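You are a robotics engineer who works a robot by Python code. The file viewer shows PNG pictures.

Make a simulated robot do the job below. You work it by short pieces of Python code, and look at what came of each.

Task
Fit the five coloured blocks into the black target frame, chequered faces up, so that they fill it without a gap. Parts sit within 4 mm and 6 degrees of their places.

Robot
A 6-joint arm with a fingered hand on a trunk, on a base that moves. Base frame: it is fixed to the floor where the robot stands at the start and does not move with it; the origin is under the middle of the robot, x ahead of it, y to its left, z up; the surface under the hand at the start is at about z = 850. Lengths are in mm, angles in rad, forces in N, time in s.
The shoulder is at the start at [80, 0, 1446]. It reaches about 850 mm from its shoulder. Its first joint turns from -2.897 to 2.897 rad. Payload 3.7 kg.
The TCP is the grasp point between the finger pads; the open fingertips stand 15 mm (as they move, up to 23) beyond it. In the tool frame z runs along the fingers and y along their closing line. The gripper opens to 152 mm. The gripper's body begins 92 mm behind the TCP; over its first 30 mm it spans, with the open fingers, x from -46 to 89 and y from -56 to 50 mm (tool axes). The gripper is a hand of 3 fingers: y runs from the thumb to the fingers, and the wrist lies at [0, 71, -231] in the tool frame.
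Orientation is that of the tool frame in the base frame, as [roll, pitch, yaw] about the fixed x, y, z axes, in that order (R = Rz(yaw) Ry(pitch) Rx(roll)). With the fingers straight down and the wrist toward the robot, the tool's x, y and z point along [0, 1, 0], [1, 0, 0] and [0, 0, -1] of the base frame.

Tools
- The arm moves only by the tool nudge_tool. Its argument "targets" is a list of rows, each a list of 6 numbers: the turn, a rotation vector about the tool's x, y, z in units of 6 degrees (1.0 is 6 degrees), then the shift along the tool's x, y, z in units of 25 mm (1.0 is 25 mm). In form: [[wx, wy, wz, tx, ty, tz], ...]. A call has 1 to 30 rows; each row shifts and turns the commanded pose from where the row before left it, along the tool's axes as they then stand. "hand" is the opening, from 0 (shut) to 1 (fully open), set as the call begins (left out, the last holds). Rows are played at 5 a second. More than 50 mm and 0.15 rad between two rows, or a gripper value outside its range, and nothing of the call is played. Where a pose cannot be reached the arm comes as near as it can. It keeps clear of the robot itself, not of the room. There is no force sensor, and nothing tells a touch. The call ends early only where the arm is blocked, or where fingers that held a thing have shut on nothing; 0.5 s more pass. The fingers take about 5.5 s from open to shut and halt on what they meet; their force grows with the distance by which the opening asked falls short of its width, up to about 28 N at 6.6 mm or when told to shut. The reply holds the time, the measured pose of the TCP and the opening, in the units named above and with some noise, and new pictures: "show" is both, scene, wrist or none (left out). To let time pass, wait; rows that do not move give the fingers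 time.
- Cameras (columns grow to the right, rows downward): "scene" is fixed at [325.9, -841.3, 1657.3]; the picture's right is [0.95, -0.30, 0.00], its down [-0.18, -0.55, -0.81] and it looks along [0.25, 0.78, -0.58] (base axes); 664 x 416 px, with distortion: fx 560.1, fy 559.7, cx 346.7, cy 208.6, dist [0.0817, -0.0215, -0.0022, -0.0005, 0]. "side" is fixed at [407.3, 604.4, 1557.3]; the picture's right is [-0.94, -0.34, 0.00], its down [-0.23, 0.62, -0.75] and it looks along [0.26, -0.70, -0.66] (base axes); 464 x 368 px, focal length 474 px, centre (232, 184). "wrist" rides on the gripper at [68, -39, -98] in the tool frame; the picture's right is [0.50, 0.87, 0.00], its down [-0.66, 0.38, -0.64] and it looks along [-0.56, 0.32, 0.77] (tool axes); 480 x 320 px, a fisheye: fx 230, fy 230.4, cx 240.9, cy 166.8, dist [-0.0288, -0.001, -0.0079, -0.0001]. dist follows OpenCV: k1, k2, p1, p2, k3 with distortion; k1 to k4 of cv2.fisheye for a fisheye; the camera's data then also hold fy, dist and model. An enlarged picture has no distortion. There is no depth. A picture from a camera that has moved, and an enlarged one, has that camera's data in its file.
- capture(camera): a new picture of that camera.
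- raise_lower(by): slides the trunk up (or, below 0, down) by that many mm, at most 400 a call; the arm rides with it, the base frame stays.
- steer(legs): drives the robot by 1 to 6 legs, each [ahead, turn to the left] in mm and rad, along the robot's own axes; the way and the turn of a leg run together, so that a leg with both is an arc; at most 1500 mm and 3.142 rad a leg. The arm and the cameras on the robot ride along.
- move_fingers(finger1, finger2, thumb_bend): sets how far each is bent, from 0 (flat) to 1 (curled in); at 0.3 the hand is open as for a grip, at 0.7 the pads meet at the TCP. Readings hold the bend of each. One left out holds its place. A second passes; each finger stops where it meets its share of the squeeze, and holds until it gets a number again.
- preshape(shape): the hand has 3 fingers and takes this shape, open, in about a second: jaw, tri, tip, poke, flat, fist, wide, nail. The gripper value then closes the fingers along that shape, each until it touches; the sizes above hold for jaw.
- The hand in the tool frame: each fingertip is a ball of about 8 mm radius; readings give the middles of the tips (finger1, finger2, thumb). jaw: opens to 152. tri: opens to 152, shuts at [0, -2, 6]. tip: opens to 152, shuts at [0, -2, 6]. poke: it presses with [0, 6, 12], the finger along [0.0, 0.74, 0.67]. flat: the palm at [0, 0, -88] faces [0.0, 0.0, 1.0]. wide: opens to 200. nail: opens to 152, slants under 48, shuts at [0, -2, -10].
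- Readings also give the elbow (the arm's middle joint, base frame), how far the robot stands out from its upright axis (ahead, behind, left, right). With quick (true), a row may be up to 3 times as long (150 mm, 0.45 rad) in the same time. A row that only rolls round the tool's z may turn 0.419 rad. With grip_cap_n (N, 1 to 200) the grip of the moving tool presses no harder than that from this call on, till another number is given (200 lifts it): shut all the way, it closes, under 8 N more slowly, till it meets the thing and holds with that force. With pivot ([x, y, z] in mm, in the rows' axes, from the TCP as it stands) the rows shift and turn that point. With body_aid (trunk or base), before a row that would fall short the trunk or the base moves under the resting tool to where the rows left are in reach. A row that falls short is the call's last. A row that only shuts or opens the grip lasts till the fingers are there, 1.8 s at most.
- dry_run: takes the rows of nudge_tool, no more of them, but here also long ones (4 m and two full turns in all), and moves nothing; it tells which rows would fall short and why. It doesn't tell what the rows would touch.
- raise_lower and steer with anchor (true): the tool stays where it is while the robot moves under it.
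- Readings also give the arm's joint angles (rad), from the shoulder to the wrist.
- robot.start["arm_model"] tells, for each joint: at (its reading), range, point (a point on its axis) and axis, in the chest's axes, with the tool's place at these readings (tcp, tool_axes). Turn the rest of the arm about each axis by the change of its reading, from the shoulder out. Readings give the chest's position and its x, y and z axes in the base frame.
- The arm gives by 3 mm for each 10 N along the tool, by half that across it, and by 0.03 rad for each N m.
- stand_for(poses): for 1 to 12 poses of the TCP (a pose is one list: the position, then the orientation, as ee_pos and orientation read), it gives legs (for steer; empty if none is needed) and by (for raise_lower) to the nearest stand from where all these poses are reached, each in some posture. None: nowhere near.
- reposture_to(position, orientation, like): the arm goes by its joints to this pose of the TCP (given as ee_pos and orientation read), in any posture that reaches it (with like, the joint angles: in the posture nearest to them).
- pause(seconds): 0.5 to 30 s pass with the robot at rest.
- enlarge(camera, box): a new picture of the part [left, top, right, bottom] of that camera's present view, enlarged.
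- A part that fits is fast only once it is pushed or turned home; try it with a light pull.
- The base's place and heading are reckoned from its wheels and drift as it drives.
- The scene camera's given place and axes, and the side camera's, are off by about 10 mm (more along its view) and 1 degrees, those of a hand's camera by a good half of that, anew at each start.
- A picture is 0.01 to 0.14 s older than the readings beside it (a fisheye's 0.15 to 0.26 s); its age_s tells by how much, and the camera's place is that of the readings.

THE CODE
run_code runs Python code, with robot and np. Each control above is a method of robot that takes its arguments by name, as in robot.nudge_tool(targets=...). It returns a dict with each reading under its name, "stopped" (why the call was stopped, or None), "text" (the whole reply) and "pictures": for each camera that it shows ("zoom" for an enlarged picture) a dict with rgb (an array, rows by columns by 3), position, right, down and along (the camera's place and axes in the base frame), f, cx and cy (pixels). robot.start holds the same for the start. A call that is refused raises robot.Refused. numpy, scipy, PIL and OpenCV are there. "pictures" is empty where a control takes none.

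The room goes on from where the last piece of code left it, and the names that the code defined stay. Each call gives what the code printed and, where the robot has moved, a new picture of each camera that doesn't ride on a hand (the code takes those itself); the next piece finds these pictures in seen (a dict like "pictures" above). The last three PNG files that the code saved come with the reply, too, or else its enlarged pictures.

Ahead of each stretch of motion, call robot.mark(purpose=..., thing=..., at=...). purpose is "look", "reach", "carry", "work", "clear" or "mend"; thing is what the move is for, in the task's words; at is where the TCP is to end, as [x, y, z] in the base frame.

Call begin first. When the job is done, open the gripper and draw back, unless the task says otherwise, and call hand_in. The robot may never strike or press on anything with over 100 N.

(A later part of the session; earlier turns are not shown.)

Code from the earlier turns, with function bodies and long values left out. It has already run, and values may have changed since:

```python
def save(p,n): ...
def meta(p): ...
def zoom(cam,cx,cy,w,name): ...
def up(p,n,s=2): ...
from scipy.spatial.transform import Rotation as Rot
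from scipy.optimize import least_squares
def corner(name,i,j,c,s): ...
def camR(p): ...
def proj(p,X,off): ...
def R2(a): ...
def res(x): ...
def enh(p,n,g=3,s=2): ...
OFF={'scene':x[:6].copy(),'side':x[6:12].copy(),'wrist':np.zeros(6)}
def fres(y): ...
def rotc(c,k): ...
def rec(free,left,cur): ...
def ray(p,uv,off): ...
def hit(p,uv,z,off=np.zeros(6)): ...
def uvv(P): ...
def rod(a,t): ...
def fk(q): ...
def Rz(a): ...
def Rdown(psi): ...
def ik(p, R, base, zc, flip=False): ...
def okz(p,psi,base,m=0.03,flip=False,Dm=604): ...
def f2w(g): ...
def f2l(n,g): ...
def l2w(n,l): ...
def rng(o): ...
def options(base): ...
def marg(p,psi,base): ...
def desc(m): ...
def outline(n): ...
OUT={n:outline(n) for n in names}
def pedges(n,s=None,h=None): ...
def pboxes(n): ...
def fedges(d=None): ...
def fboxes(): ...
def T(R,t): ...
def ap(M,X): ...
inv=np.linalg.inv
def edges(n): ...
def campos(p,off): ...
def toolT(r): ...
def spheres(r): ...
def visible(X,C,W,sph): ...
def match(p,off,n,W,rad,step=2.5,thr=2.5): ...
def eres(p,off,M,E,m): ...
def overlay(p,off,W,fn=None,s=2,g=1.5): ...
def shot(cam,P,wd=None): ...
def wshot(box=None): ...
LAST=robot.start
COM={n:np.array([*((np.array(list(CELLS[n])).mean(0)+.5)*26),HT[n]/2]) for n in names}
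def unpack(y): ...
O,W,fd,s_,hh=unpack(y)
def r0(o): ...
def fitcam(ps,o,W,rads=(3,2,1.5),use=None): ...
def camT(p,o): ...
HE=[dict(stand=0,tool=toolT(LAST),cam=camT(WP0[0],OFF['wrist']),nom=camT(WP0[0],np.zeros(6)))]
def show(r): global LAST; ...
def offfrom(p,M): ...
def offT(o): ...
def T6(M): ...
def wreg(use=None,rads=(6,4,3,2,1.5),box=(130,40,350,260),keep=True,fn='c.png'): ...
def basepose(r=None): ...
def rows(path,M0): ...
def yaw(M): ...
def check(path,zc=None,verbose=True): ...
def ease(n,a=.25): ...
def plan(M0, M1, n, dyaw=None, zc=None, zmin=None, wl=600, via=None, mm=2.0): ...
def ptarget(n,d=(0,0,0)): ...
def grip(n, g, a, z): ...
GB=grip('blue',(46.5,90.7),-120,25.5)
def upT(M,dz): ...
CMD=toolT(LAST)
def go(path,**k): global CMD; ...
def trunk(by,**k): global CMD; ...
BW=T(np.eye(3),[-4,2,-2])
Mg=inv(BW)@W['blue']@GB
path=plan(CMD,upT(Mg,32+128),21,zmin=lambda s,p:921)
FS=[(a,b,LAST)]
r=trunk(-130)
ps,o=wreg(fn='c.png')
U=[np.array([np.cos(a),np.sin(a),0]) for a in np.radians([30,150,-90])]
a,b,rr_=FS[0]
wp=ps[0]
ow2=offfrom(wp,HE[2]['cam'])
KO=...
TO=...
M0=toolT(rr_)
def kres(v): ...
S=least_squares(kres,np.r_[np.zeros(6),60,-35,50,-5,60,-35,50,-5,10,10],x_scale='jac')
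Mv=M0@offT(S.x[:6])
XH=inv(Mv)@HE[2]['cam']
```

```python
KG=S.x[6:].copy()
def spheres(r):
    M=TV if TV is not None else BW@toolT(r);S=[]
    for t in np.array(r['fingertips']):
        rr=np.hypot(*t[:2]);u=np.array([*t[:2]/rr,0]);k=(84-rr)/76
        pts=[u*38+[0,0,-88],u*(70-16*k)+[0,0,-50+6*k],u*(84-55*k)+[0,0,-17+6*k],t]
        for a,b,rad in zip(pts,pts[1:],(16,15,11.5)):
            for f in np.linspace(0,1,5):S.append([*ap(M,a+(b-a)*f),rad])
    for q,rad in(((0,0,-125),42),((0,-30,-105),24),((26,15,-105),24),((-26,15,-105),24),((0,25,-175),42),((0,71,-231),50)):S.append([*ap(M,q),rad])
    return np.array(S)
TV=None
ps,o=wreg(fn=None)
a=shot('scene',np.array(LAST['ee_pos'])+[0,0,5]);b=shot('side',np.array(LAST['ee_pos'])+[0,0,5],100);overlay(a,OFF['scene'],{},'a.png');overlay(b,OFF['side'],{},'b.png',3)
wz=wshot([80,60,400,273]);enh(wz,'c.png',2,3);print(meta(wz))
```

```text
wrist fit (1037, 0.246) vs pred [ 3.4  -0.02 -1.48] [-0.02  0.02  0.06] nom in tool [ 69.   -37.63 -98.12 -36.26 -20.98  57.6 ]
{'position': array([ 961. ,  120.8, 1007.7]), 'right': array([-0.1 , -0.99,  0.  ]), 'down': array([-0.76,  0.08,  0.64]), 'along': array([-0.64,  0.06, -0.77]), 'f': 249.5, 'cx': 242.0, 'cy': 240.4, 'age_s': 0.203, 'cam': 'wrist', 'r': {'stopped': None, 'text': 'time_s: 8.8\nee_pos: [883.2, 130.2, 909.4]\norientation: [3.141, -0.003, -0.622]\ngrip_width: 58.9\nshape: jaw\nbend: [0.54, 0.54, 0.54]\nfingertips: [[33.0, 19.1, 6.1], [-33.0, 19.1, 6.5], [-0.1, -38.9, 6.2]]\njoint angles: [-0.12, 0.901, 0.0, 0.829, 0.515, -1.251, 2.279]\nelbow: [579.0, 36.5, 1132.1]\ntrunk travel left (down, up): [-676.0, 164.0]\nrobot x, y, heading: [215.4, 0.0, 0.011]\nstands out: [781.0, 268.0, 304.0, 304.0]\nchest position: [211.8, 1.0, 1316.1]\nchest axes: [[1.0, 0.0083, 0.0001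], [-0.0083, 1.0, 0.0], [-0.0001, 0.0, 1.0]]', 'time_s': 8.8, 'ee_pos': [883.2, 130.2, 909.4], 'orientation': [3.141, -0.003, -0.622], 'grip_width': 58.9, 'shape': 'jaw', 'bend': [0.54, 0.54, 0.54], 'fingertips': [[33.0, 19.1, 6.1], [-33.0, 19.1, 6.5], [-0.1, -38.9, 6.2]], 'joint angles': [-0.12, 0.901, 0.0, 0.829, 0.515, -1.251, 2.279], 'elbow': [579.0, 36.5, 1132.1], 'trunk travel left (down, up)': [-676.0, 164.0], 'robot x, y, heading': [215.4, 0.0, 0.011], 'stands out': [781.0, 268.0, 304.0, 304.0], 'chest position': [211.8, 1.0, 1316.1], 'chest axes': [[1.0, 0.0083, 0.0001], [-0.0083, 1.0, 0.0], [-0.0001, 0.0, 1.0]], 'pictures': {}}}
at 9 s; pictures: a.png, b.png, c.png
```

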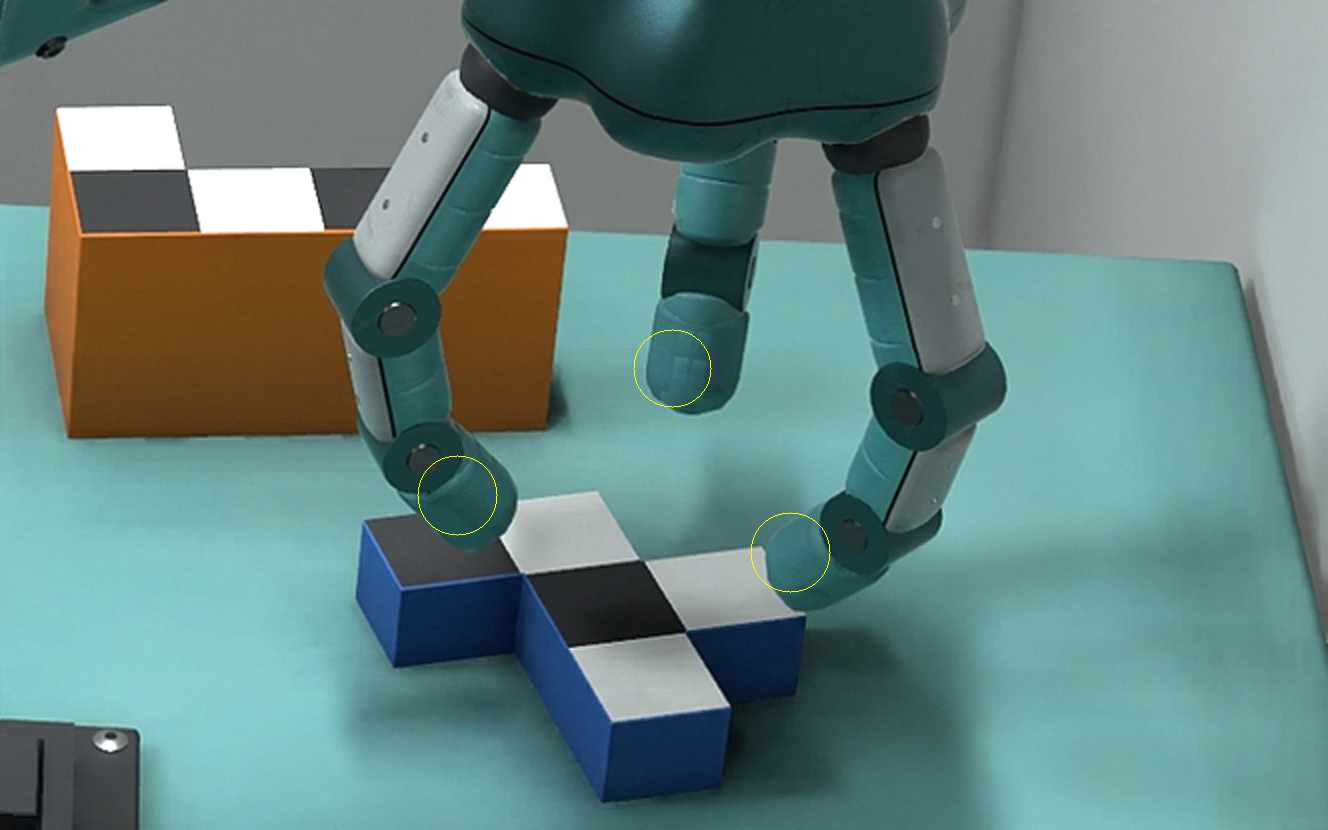

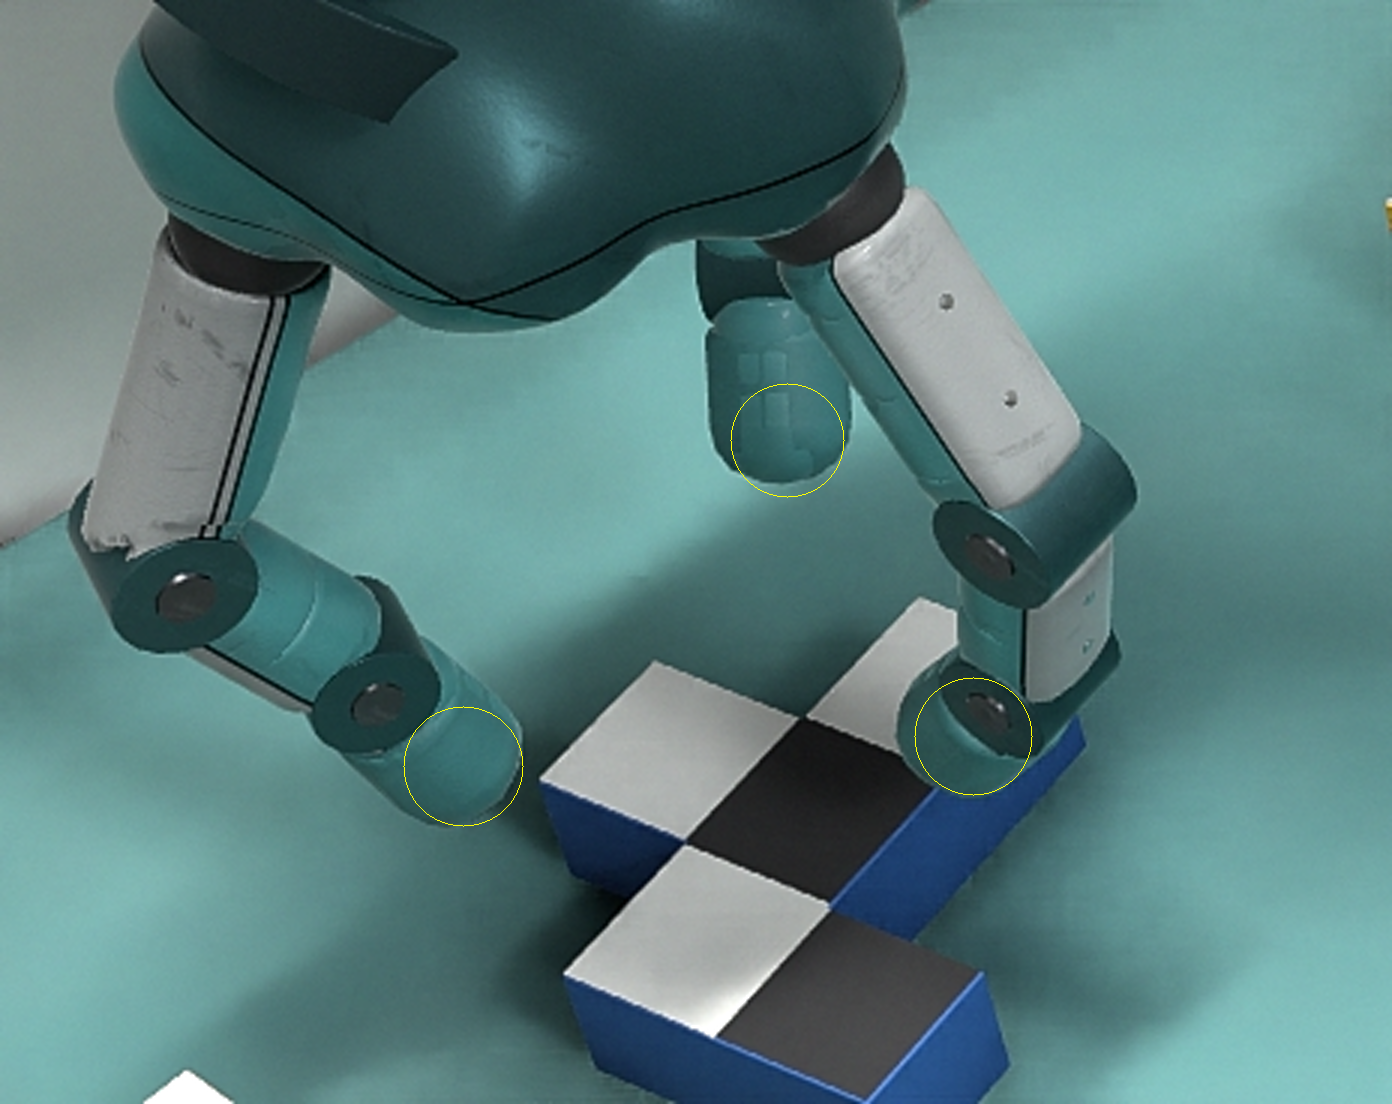

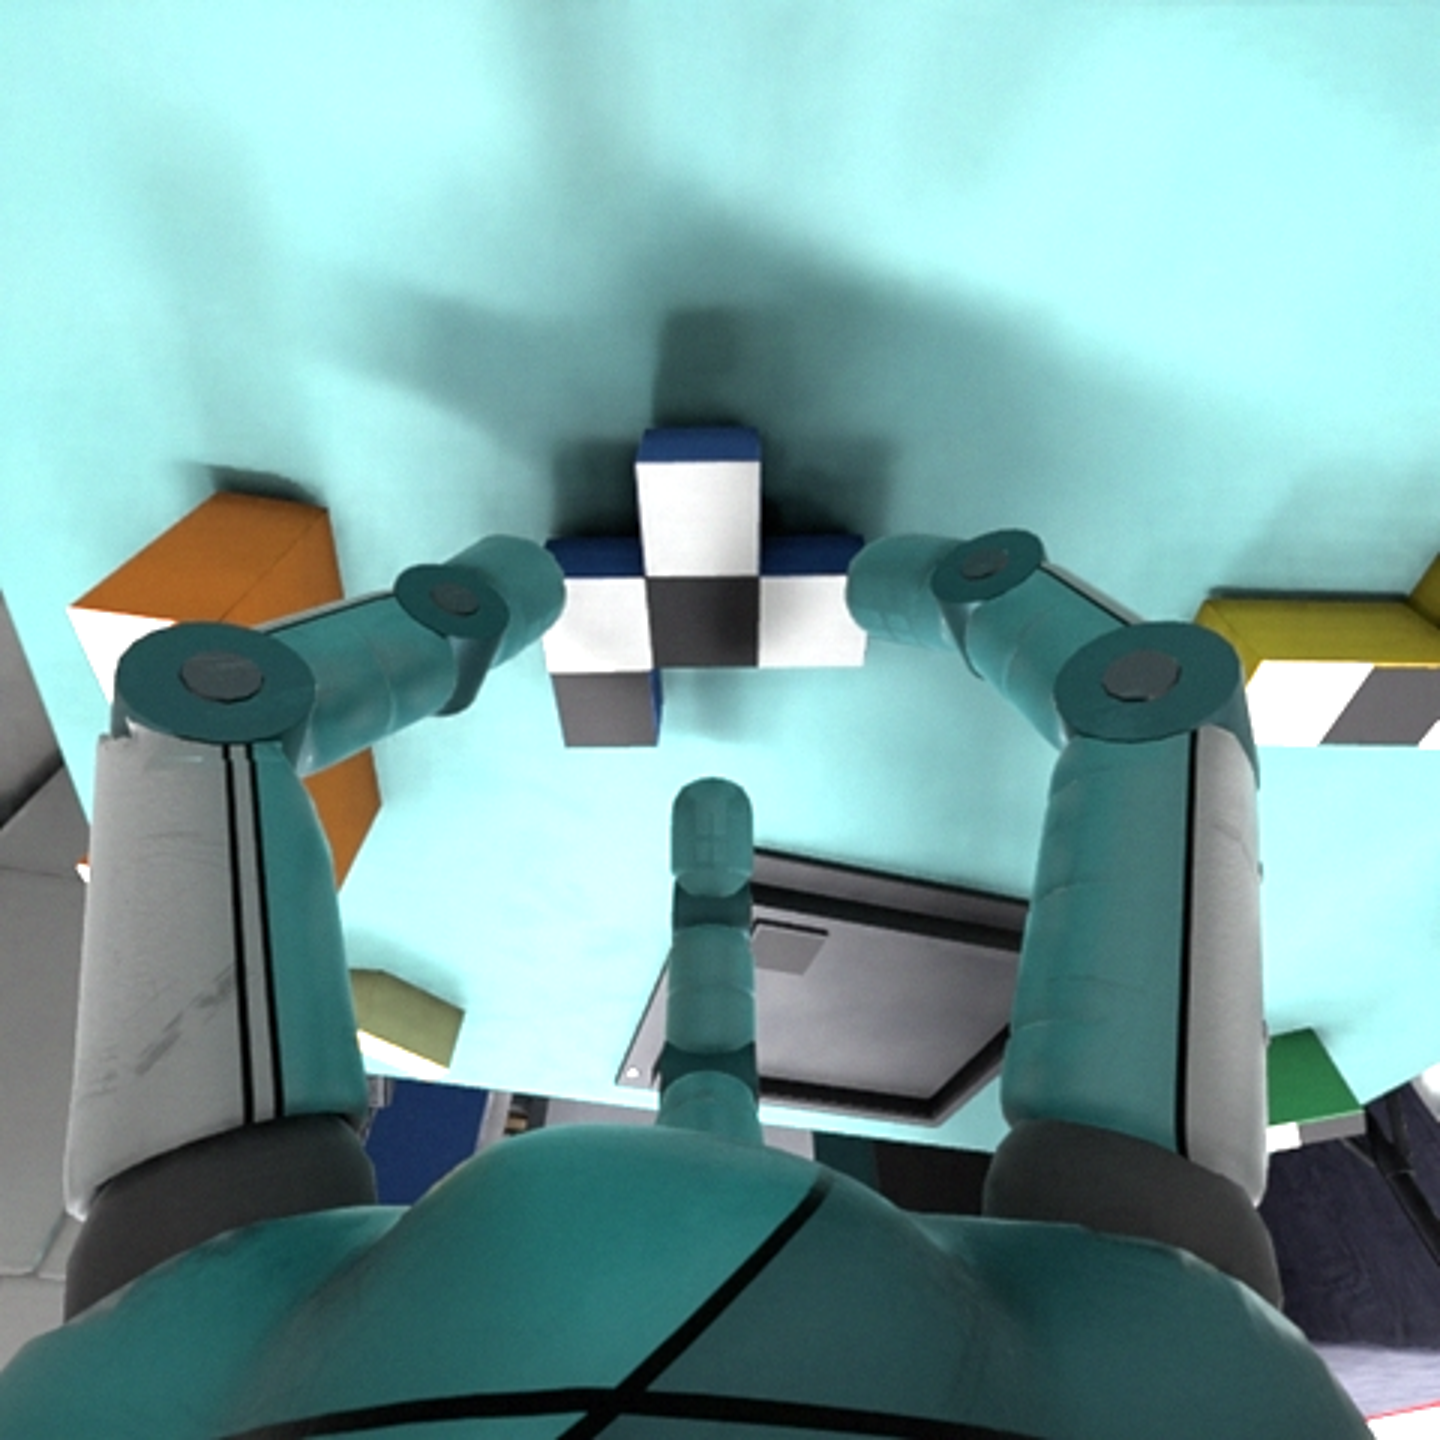

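```python
oz=offfrom(wz,HE[-1]['cam'])
KO=[(a,OFF['scene'],2,1,0,(397,319)),(a,OFF['scene'],2,1,1,(423,459)),(a,OFF['scene'],2,0,0,(907,407)),(a,OFF['scene'],2,0,1,(851,536)),
(b,OFF['side'],3,2,0,(187,596)),(b,OFF['side'],3,2,1,(377,704)),(b,OFF['side'],3,1,0,(988,555)),(b,OFF['side'],3,1,1,(987,712)),
(wz,oz,3,2,0,(221,677)),(wz,oz,3,2,1,(454,597)),(wz,oz,3,0,0,(1141,675)),(wz,oz,3,0,1,(984,563))]
TO=[(a,OFF['scene'],2,1,(470,503)),(a,OFF['scene'],2,0,(809,564)),(a,OFF['scene'],2,2,(693,370)),(b,OFF['side'],3,2,(458,762)),(b,OFF['side'],3,1,(964,730)),(b,OFF['side'],3,0,(778,424)),(wz,oz,3,2,(515,583)),(wz,oz,3,0,(896,583)),(wz,oz,3,1,(712,812))]
M0=toolT(LAST);rr_=LAST
S=least_squares(kres,np.r_[np.zeros(6),KG],x_scale='jac');print(S.x[:3],np.degrees(S.x[3:6]),S.x[6:],S.fun)
Mv=M0@offT(S.x[:6]);print('tool vis - read',Mv[:3,3]-M0[:3,3]);XH=inv(Mv)@HE[-1]['cam'];print(T6(XH))
for h in HE:
    M=h['cam']@inv(XH);print(h['stand'],M[:3,3]-h['tool'][:3,3],T6(M@inv(h['tool']))[3:])
GB=grip('blue',(47,90.5),-120,18.5);Tg=W['blue']@GB;print('to go',Tg[:3,3]-Mv[:3,3],T6(Tg@inv(Mv))[3:]);print(ap(GB,LAST['fingertips']))
```

```text
[-0.56  0.85  3.36] [ 0.03 -0.11  0.23] [ 61.86 -46.92  53.49 -12.82  63.45 -47.77  46.9  -16.95   9.84   9.38] [ 0.68 -0.05  0.84 -0.03  0.33  0.12  0.68 -0.3   0.2   0.78  0.16  0.6   0.03  0.43  0.01  0.47 -0.16  0.7  -0.25  0.82  0.23  0.23  0.11 -0.32  1.13  0.23
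 -0.02 -0.3  -0.39  1.47 -0.2  -1.05  0.11 -0.63  0.41  0.87  0.44  1.17 -0.8   1.13  0.09 -0.24  0.18 -0.63  1.32]
tool vis - read [-0.94 -0.37 -3.36]
[  78.39  -39.76 -111.77  -36.04  -21.31   57.88]
0 [-2.13  1.37 -1.19] [-0.08 -0.08 -0.13]
1 [-5.19  1.41 -0.49] [-0.02 -0.13 -0.15]
1 [-2.4   0.11 -1.72] [0.14 0.04 0.52]
1 [-0.96 -0.37 -3.39] [ 0.08  0.06 -0.22]
1 [-0.94 -0.37 -3.36] [ 0.09  0.07 -0.23]
to go [  0.76   1.39 -38.42] [0.04 0.05 0.29]
[[66.03  5.46 12.4 ]
 [ 8.87 38.46 12.  ]
 [66.36 72.24 12.3 ]]
at 9 s; pictures: none, as the robot has not moved
```

```python
TV=Mv.copy()
def line(M0,M1,n,a=.3,piv=None):
    rv=Rot.from_matrix(M1[:3,:3]@M0[:3,:3].T).as_rotvec()
    return [T(Rot.from_rotvec(rv*s).as_matrix()@M0[:3,:3],M0[:3,3]+(M1[:3,3]-M0[:3,3])*s) for s in ease(n,a)]
def cmdfor(Tv): # commanded pose that brings the seen tool pose to Tv
    return T(Tv[:3,:3]@TV[:3,:3].T@CMD[:3,:3],CMD[:3,3]+Tv[:3,3]-TV[:3,3])
M1=cmdfor(Tg);robot.mark(purpose='reach',thing='blue block',at=[float(v) for v in Tg[:3,3]])
r=go(line(CMD,M1,6))
if not r['stopped']:
    r=go([CMD],hand=0.0,grip_cap_n=15);print(r['text'][:200])
a=shot('scene',ap(W['blue'],COM['blue'])+[0,0,15]);b=shot('side',ap(W['blue'],COM['blue'])+[0,0,10]);TV=Tg.copy();BW=TV@inv(toolT(LAST))
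overlay(a,OFF['scene'],W,'a.png');overlay(b,OFF['side'],W,'b.png');enh(wshot([130,60,350,260]),'c.png',1.5,2)
```

```text
{'stopped': None, 'time_s': 10.2, 'ee_pos': [886.0, 129.6, 868.0], 'orientation': [3.139, -0.002, -0.614], 'grip_width': 58.9, 'bend': [0.54, 0.54, 0.54], 'fingertips': [[33.0, 19.1, 6.1], [-33.0, 19.1, 6.5], [-0.1, -38.9, 6.2]], 'joint angles': [-0.122, 0.934, 0.0, 0.613, 0.557, -1.101, 2.171], 'robot x, y, heading': [215.4, 0.0, 0.011], 'chest position': [212.0, 1.1, 1316.1]}
  meas-cmd [-1.3  -1.25 -0.2 ] [-0.23 -0.06  0.11]
{'stopped': None, 'time_s': 11.8, 'ee_pos': [886.0, 129.6, 868.1], 'orientation': [3.141, -0.002, -0.614], 'grip_width': 28.4, 'bend': [0.64, 0.61, 0.63], 'fingertips': [[17.9, 11.6, 5.0], [-23.1, 13.1, 7.1], [0.7, -22.0, 6.8]], 'joint angles': [-0.12, 0.934, 0.0, 0.614, 0.557, -1.101, 2.171], 'robot x, y, heading': [215.4, 0.0, 0.011], 'chest position': [212.0, 1.1, 1316.1]}
  meas-cmd [-1.3  -1.25 -0.1 ] [-0.13 -0.12  0.11]
time_s: 11.8
ee_pos: [886.0, 129.6, 868.1]
orientation: [3.141, -0.002, -0.614]
grip_width: 28.4
shape: jaw
bend: [0.64, 0.61, 0.63]
fingertips: [[17.9, 11.6, 5.0], [-23.1, 13.1, 7.1], [0.7, -22.0, 6.
at 12 s; pictures: scene, side, a.png, b.png, c.png
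```

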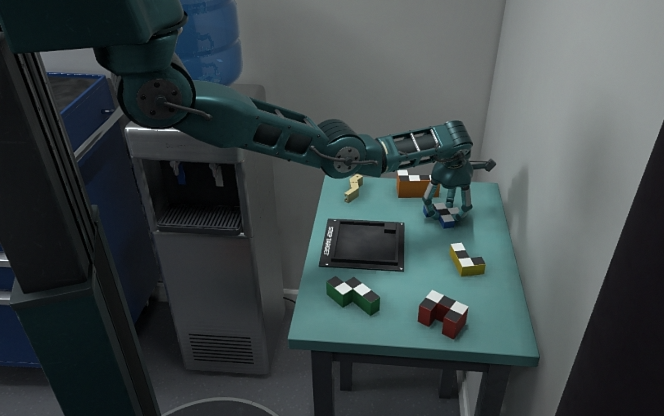

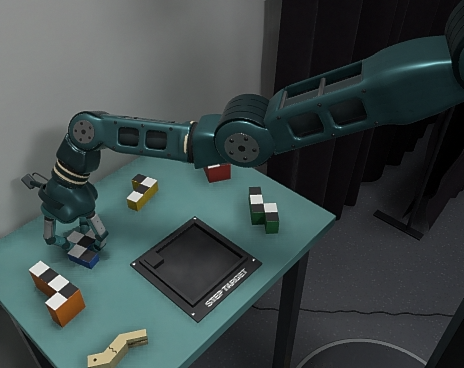

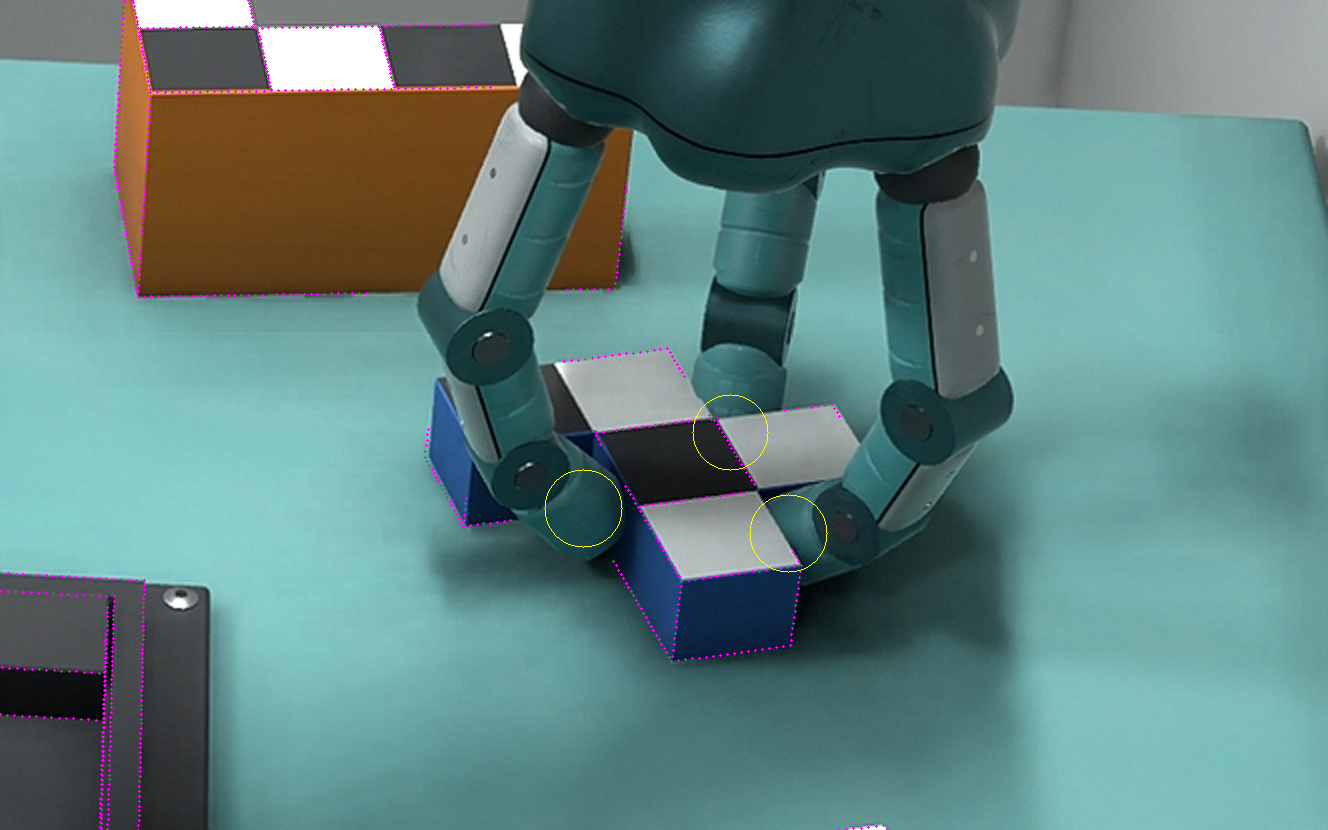

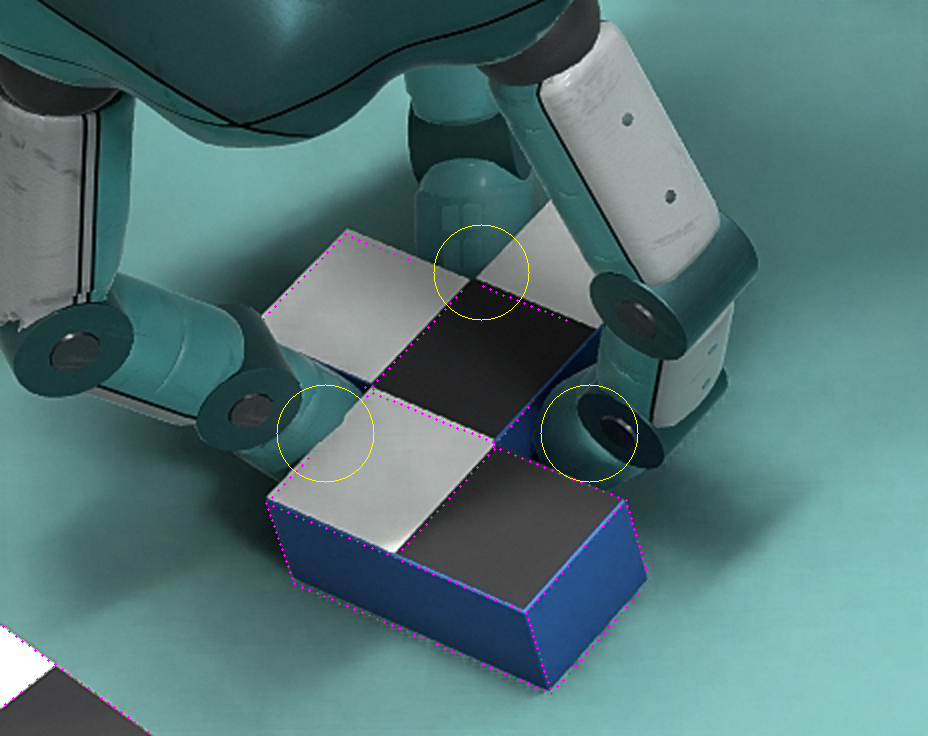

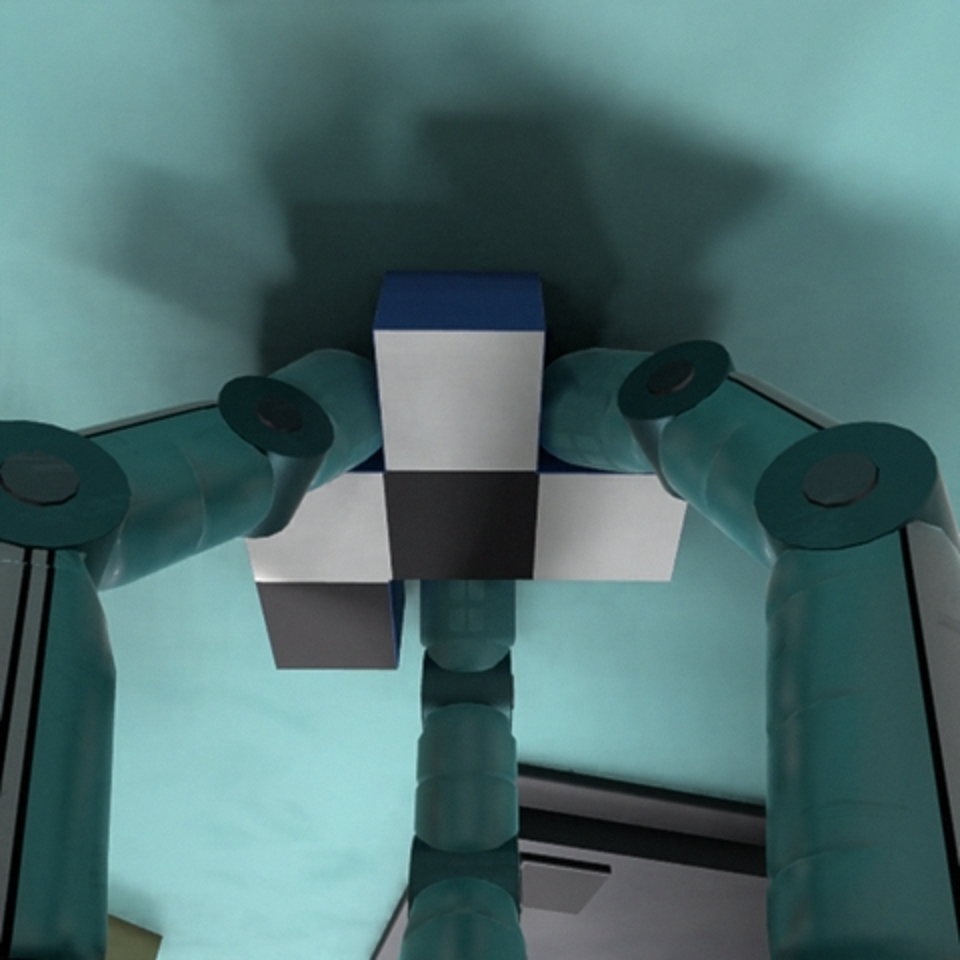

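```python
import time
def fitpiece(n,rads=(10,6,3,2),flat=False,pics=None,fn=True):
    if pics is None:
        P=ap(W[n],COM[n]);pics=[shot('scene',P),shot('side',P)]
    C=T(np.eye(3),COM[n]);E=edges(n)
    for rad in rads:
        MM=[(p,m) for p in pics if (m:=match(p,OFF[p['cam']],n,W,rad,step=1.5))];M0=W[n]
        def mk(v):return M0@C@offT(v*[1,1,1,.01,.01,.01])@inv(C)
        S=least_squares(lambda v:np.concatenate([eres(p,OFF[p['cam']],mk(v),E,m) for p,m in MM]+[v*.02]),np.zeros(6),loss='cauchy',f_scale=max(.4,rad/5));W[n]=mk(S.x)
    print(n,'fit',[len(m['ei']) for p,m in MM],'med',np.median(np.abs(S.fun)).round(2),'in',(np.abs(S.fun)<.7).mean().round(2))
    if fn:
        for p,f in zip(pics,('a.png','b.png')):overlay(p,OFF[p['cam']],W,f,g=1.8)
    return pics
def err(n,M=None):
    M=W[n] if M is None else M;Fi=inv(W['frame']);A=Fi@M;B=Fi@ptarget(n);d=ap(A,COM[n]*[1,1,0])-ap(B,COM[n]*[1,1,0]);P=np.array([[*corner(n,i,j,26,.55),0] for i,j in OUT[n]]);D=ap(A,P)-ap(B,P)
    print(n,'off (frame axes)',d,'deg',T6(A@inv(B))[3:],'corners min',D.min(0),'max',D.max(0))
def seetool(use=None,fn=None,rads=(5,3,2,1.5)):
    global TV,BW
    ps=[wshot(),wshot([110,30,370,290])];p=ps[0];pred=BW@toolT(LAST);TV=pred
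    o,q=fitcam(ps[:1],offfrom(p,pred@XH),W,rads,use);TV=camT(p,o)@inv(XH);o,q=fitcam(ps,o,W,(2.5,1.5),use);TV=camT(p,o)@inv(XH);M=toolT(LAST)
    print('tool fit',q,'vis-read',TV[:3,3]-M[:3,3],T6(TV@inv(M))[3:],'vis-cmd',TV[:3,3]-CMD[:3,3],T6(TV@inv(CMD))[3:])
    BW=T(np.eye(3),TV[:3,3]-M[:3,3])
    if fn:overlay(ps[1],o,W,fn,2)
def mk_(p,th_,M):robot.mark(purpose=p,thing=th_,at=[round(float(v),1) for v in M[:3,3]])
fitpiece('blue',(4,3,2),fn=False);seetool();HOLD=inv(TV)@W['blue'];print(T6(HOLD@GB))
Th=ptarget('blue',(1.2,-1.2,15))@inv(HOLD);M1=cmdfor(Th)
path=plan(CMD,M1,16,via=[CMD[:3,3]+[0,0,45],CMD[:3,3]+[0,0,50],M1[:3,3]+[25,0,25]]);check(path);print(np.abs(rows(path,CMD)).max(0));d=robot.dry_run(targets=rows(path,CMD));print(d['text'])
if d['text'].startswith('every row'):
    mk_('carry','blue block',ptarget('blue')@inv(HOLD));go(path);time.sleep(.5)
    TV=BW@toolT(LAST);W['blue']=TV@HOLD;fitpiece('blue');err('blue');seetool(fn='c.png');print('slip',T6(inv(HOLD)@inv(TV)@W['blue']))
```

```text
blue fit [194, 227] med 0.19 in 0.89
tool fit (935, 0.246) vis-read [-2.98  1.11 -0.71] [ 0.04  0.18 -0.18] vis-cmd [-4.29 -0.14 -0.82] [-0.09  0.05 -0.06]
[ 0.18  0.03 -0.61  0.17  0.45  0.85]
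[887. 131. 870.] -125 lean 0.1 [-0.12  0.96  0.56  0.57 -1.08  2.16] 599 48.3
[887. 131. 875.] -126 lean 0.1 [-0.12  0.95  0.61  0.55 -1.1   2.19] 597 46.7
[887. 131. 883.] -127 lean 0.1 [-0.12  0.93  0.67  0.53 -1.13  2.23] 593 44.2
[884. 131. 892.] -128 lean 0.1 [-0.12  0.9   0.76  0.51 -1.18  2.29] 587 40.9
[877. 130. 900.] -129 lean 0.2 [-0.13  0.86  0.88  0.48 -1.23  2.35] 577 37.3
[865. 130. 905.] -131 lean 0.2 [-0.13  0.81  1.02  0.46 -1.29  2.42] 562 33.6
[847. 129. 909.] -132 lean 0.2 [-0.14  0.74  1.17  0.43 -1.35  2.48] 543 29.9
[824. 129. 911.] -133 lean 0.3 [-0.15  0.66  1.33  0.41 -1.42  2.54] 520 26.3
[796. 128. 911.] -135 lean 0.3 [-0.16  0.57  1.49  0.39 -1.48  2.6 ] 493 23.0
[765. 127. 909.] -136 lean 0.3 [-0.17  0.48  1.65  0.37 -1.53  2.66] 464 19.8
[733. 126. 906.] -138 lean 0.4 [-0.18  0.39  1.79  0.35 -1.57  2.7 ] 436 17.0
[703. 125. 901.] -139 lean 0.4 [-0.2   0.31  1.91  0.32 -1.59  2.75] 411 14.6
[681. 124. 896.] -140 lean 0.4 [-0.21  0.25  1.99  0.3  -1.59  2.78] 393 12.8
[670. 124. 892.] -141 lean 0.4 [-0.22  0.21  2.02  0.29 -1.59  2.8 ] 386 11.8
[665. 124. 889.] -142 lean 0.5 [-0.23  0.19  2.03  0.28 -1.58  2.81] 383 11.2
[664. 124. 888.] -142 lean 0.5 [-0.23  0.19  2.04  0.28 -1.57  2.81] 382 11.1
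[0.   0.01 0.23 0.85 0.95 0.36]
every row is in reach
fingertips at the last pose, as now bent (base frame): [[664.0, 103.0, 883.0], [637.0, 134.0, 882.0], [679.0, 137.0, 882.0]]
{'stopped': None, 'time_s': 15.5, 'ee_pos': [660.6, 124.3, 889.4], 'orientation': [3.136, 0.007, -0.905], 'grip_width': 28.7, 'bend': [0.63, 0.6, 0.63], 'fingertips': [[17.9, 11.0, 5.9], [-23.1, 13.1, 7.1], [0.7, -22.0, 6.8]], 'joint angles': [-0.239, 0.183, 0.0, 2.051, 0.269, -1.585, 2.819], 'robot x, y, heading': [215.4, 0.0, 0.011], 'chest position': [211.8, 1.0, 1316.1]}
  meas-cmd [-3.49  0.33  1.58] [-0.21  0.17 -0.16]
blue fit [177, 231] med 0.19 in 0.86
blue off (frame axes) [ 0.15  1.32 15.79] deg [ 0.24 -0.49  0.01] corners min [ 0.14  1.31 15.49] max [ 0.16  1.33 16.14]
tool fit (1174, 0.238) vis-read [-0.64  2.13 -1.87] [ 0.16  0.05 -0.08] vis-cmd [-4.13  2.46 -0.28] [-0.04  0.22 -0.24]
slip [-0.02 -0.09 -0.4   0.26 -0.63  0.19]
at 15 s; pictures: scene, side, a.png, b.png, c.png
```

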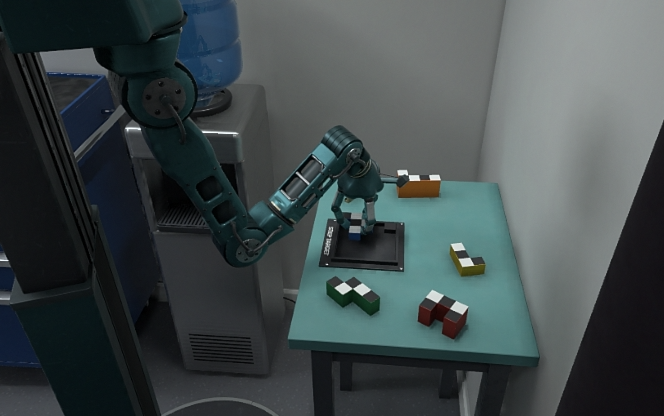

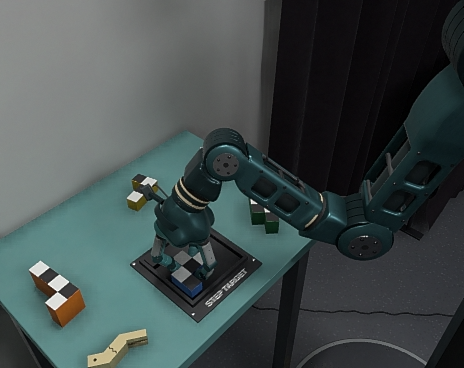

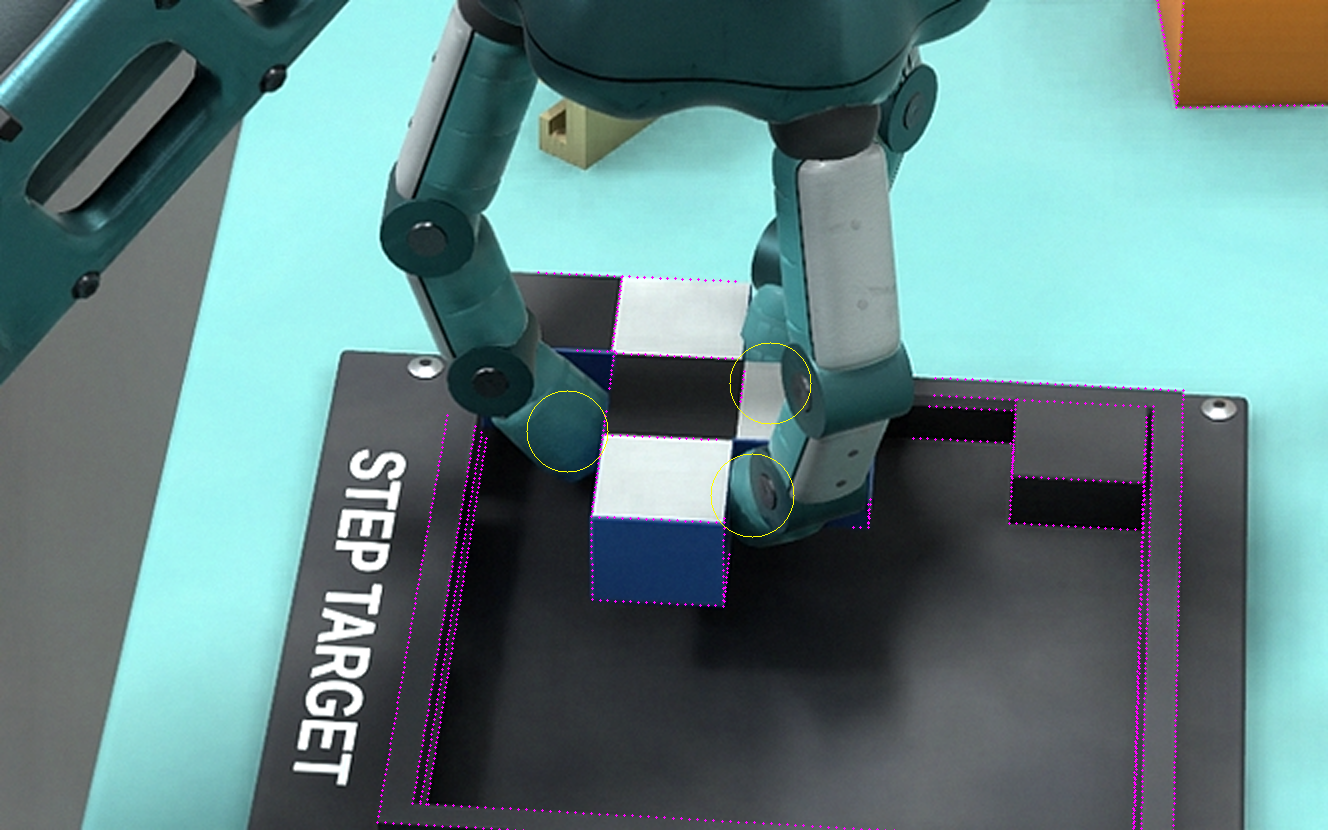

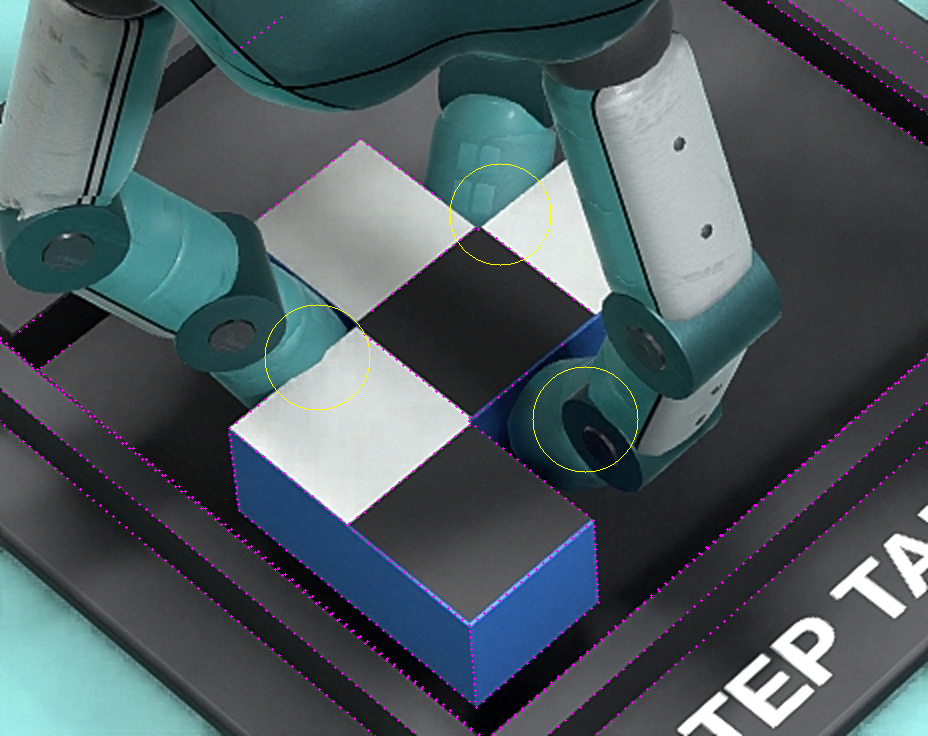

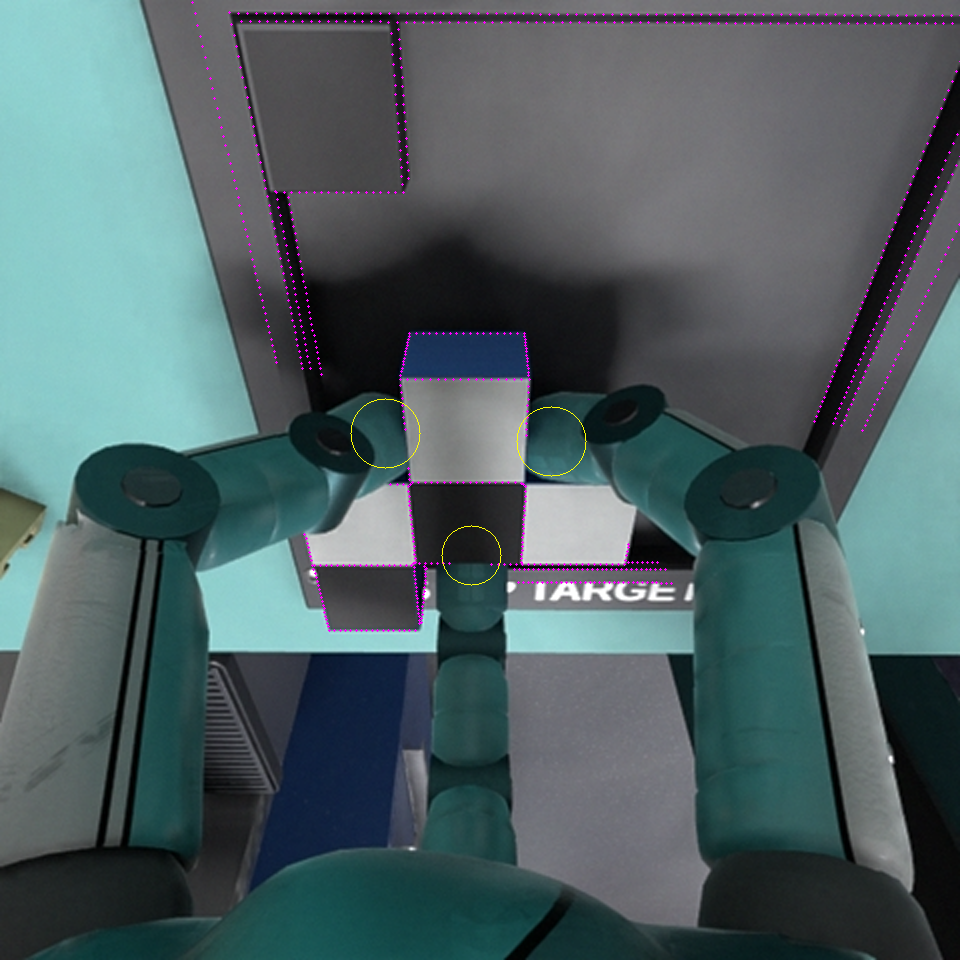

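```python
def ptool(n,d,level=True):
    # tool pose (seen) that puts the held block at its place + d
    H=inv(TV)@W[n];return ptarget(n,d)@inv(H)
def pgo(n,steps,**k):
    path=[];M=CMD
    for d,m in steps:
        M1=cmdfor(ptool(n,d));path+=line(M,M1,m,a=.01);M=M1
    c_=check(path,verbose=False);print('margin',c_[:,0].min().round(1),'D',c_[:,1].max().round(1))
    d=robot.dry_run(targets=rows(path,CMD))
    if not d['text'].startswith('every row'):print(d['text']);return
    return follow(n,path,**k)
def follow(n,path,**k):
    global TV
    H=inv(TV)@W[n];r=go(path,**k);time.sleep(.5);TV=BW@toolT(LAST);W[n]=TV@H;fitpiece(n);err(n);seetool(fn='c.png');print('slip',T6(inv(H)@inv(TV)@W[n]));return r
pgo('blue',[((.4,-.6,12),2),((.4,-.6,3),3)]);
```

```text
margin 11.2 D 390.2
{'stopped': None, 'time_s': 17.0, 'ee_pos': [660.4, 121.9, 876.5], 'orientation': [3.131, 0.014, -0.906], 'grip_width': 29.2, 'bend': [0.63, 0.61, 0.63], 'fingertips': [[17.9, 11.0, 5.9], [-23.1, 13.1, 7.1], [0.7, -22.0, 6.8]], 'joint angles': [-0.229, 0.166, 0.0, 2.018, 0.278, -1.548, 2.801], 'robot x, y, heading': [215.4, 0.0, 0.011], 'chest position': [212.0, 1.0, 1316.1]}
  meas-cmd [-3.35 -0.21  1.51] [-0.04  0.1  -0.2 ]
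blue fit [189, 215] med 0.23 in 0.81
blue off (frame axes) [ 0.19 -1.56  2.35] deg [ 0.1   0.24 -0.03] corners min [ 0.17 -1.58  2.15] max [ 0.21 -1.54  2.57]
tool fit (1125, 0.235) vis-read [-1.37  1.9  -2.47] [0.11 0.15 0.01] vis-cmd [-4.71  1.69 -0.96] [ 0.06  0.25 -0.19]
slip [-0.    0.02  0.11  0.01  0.17 -0.09]
at 17 s; pictures: scene, side, a.png, b.png, c.png
```

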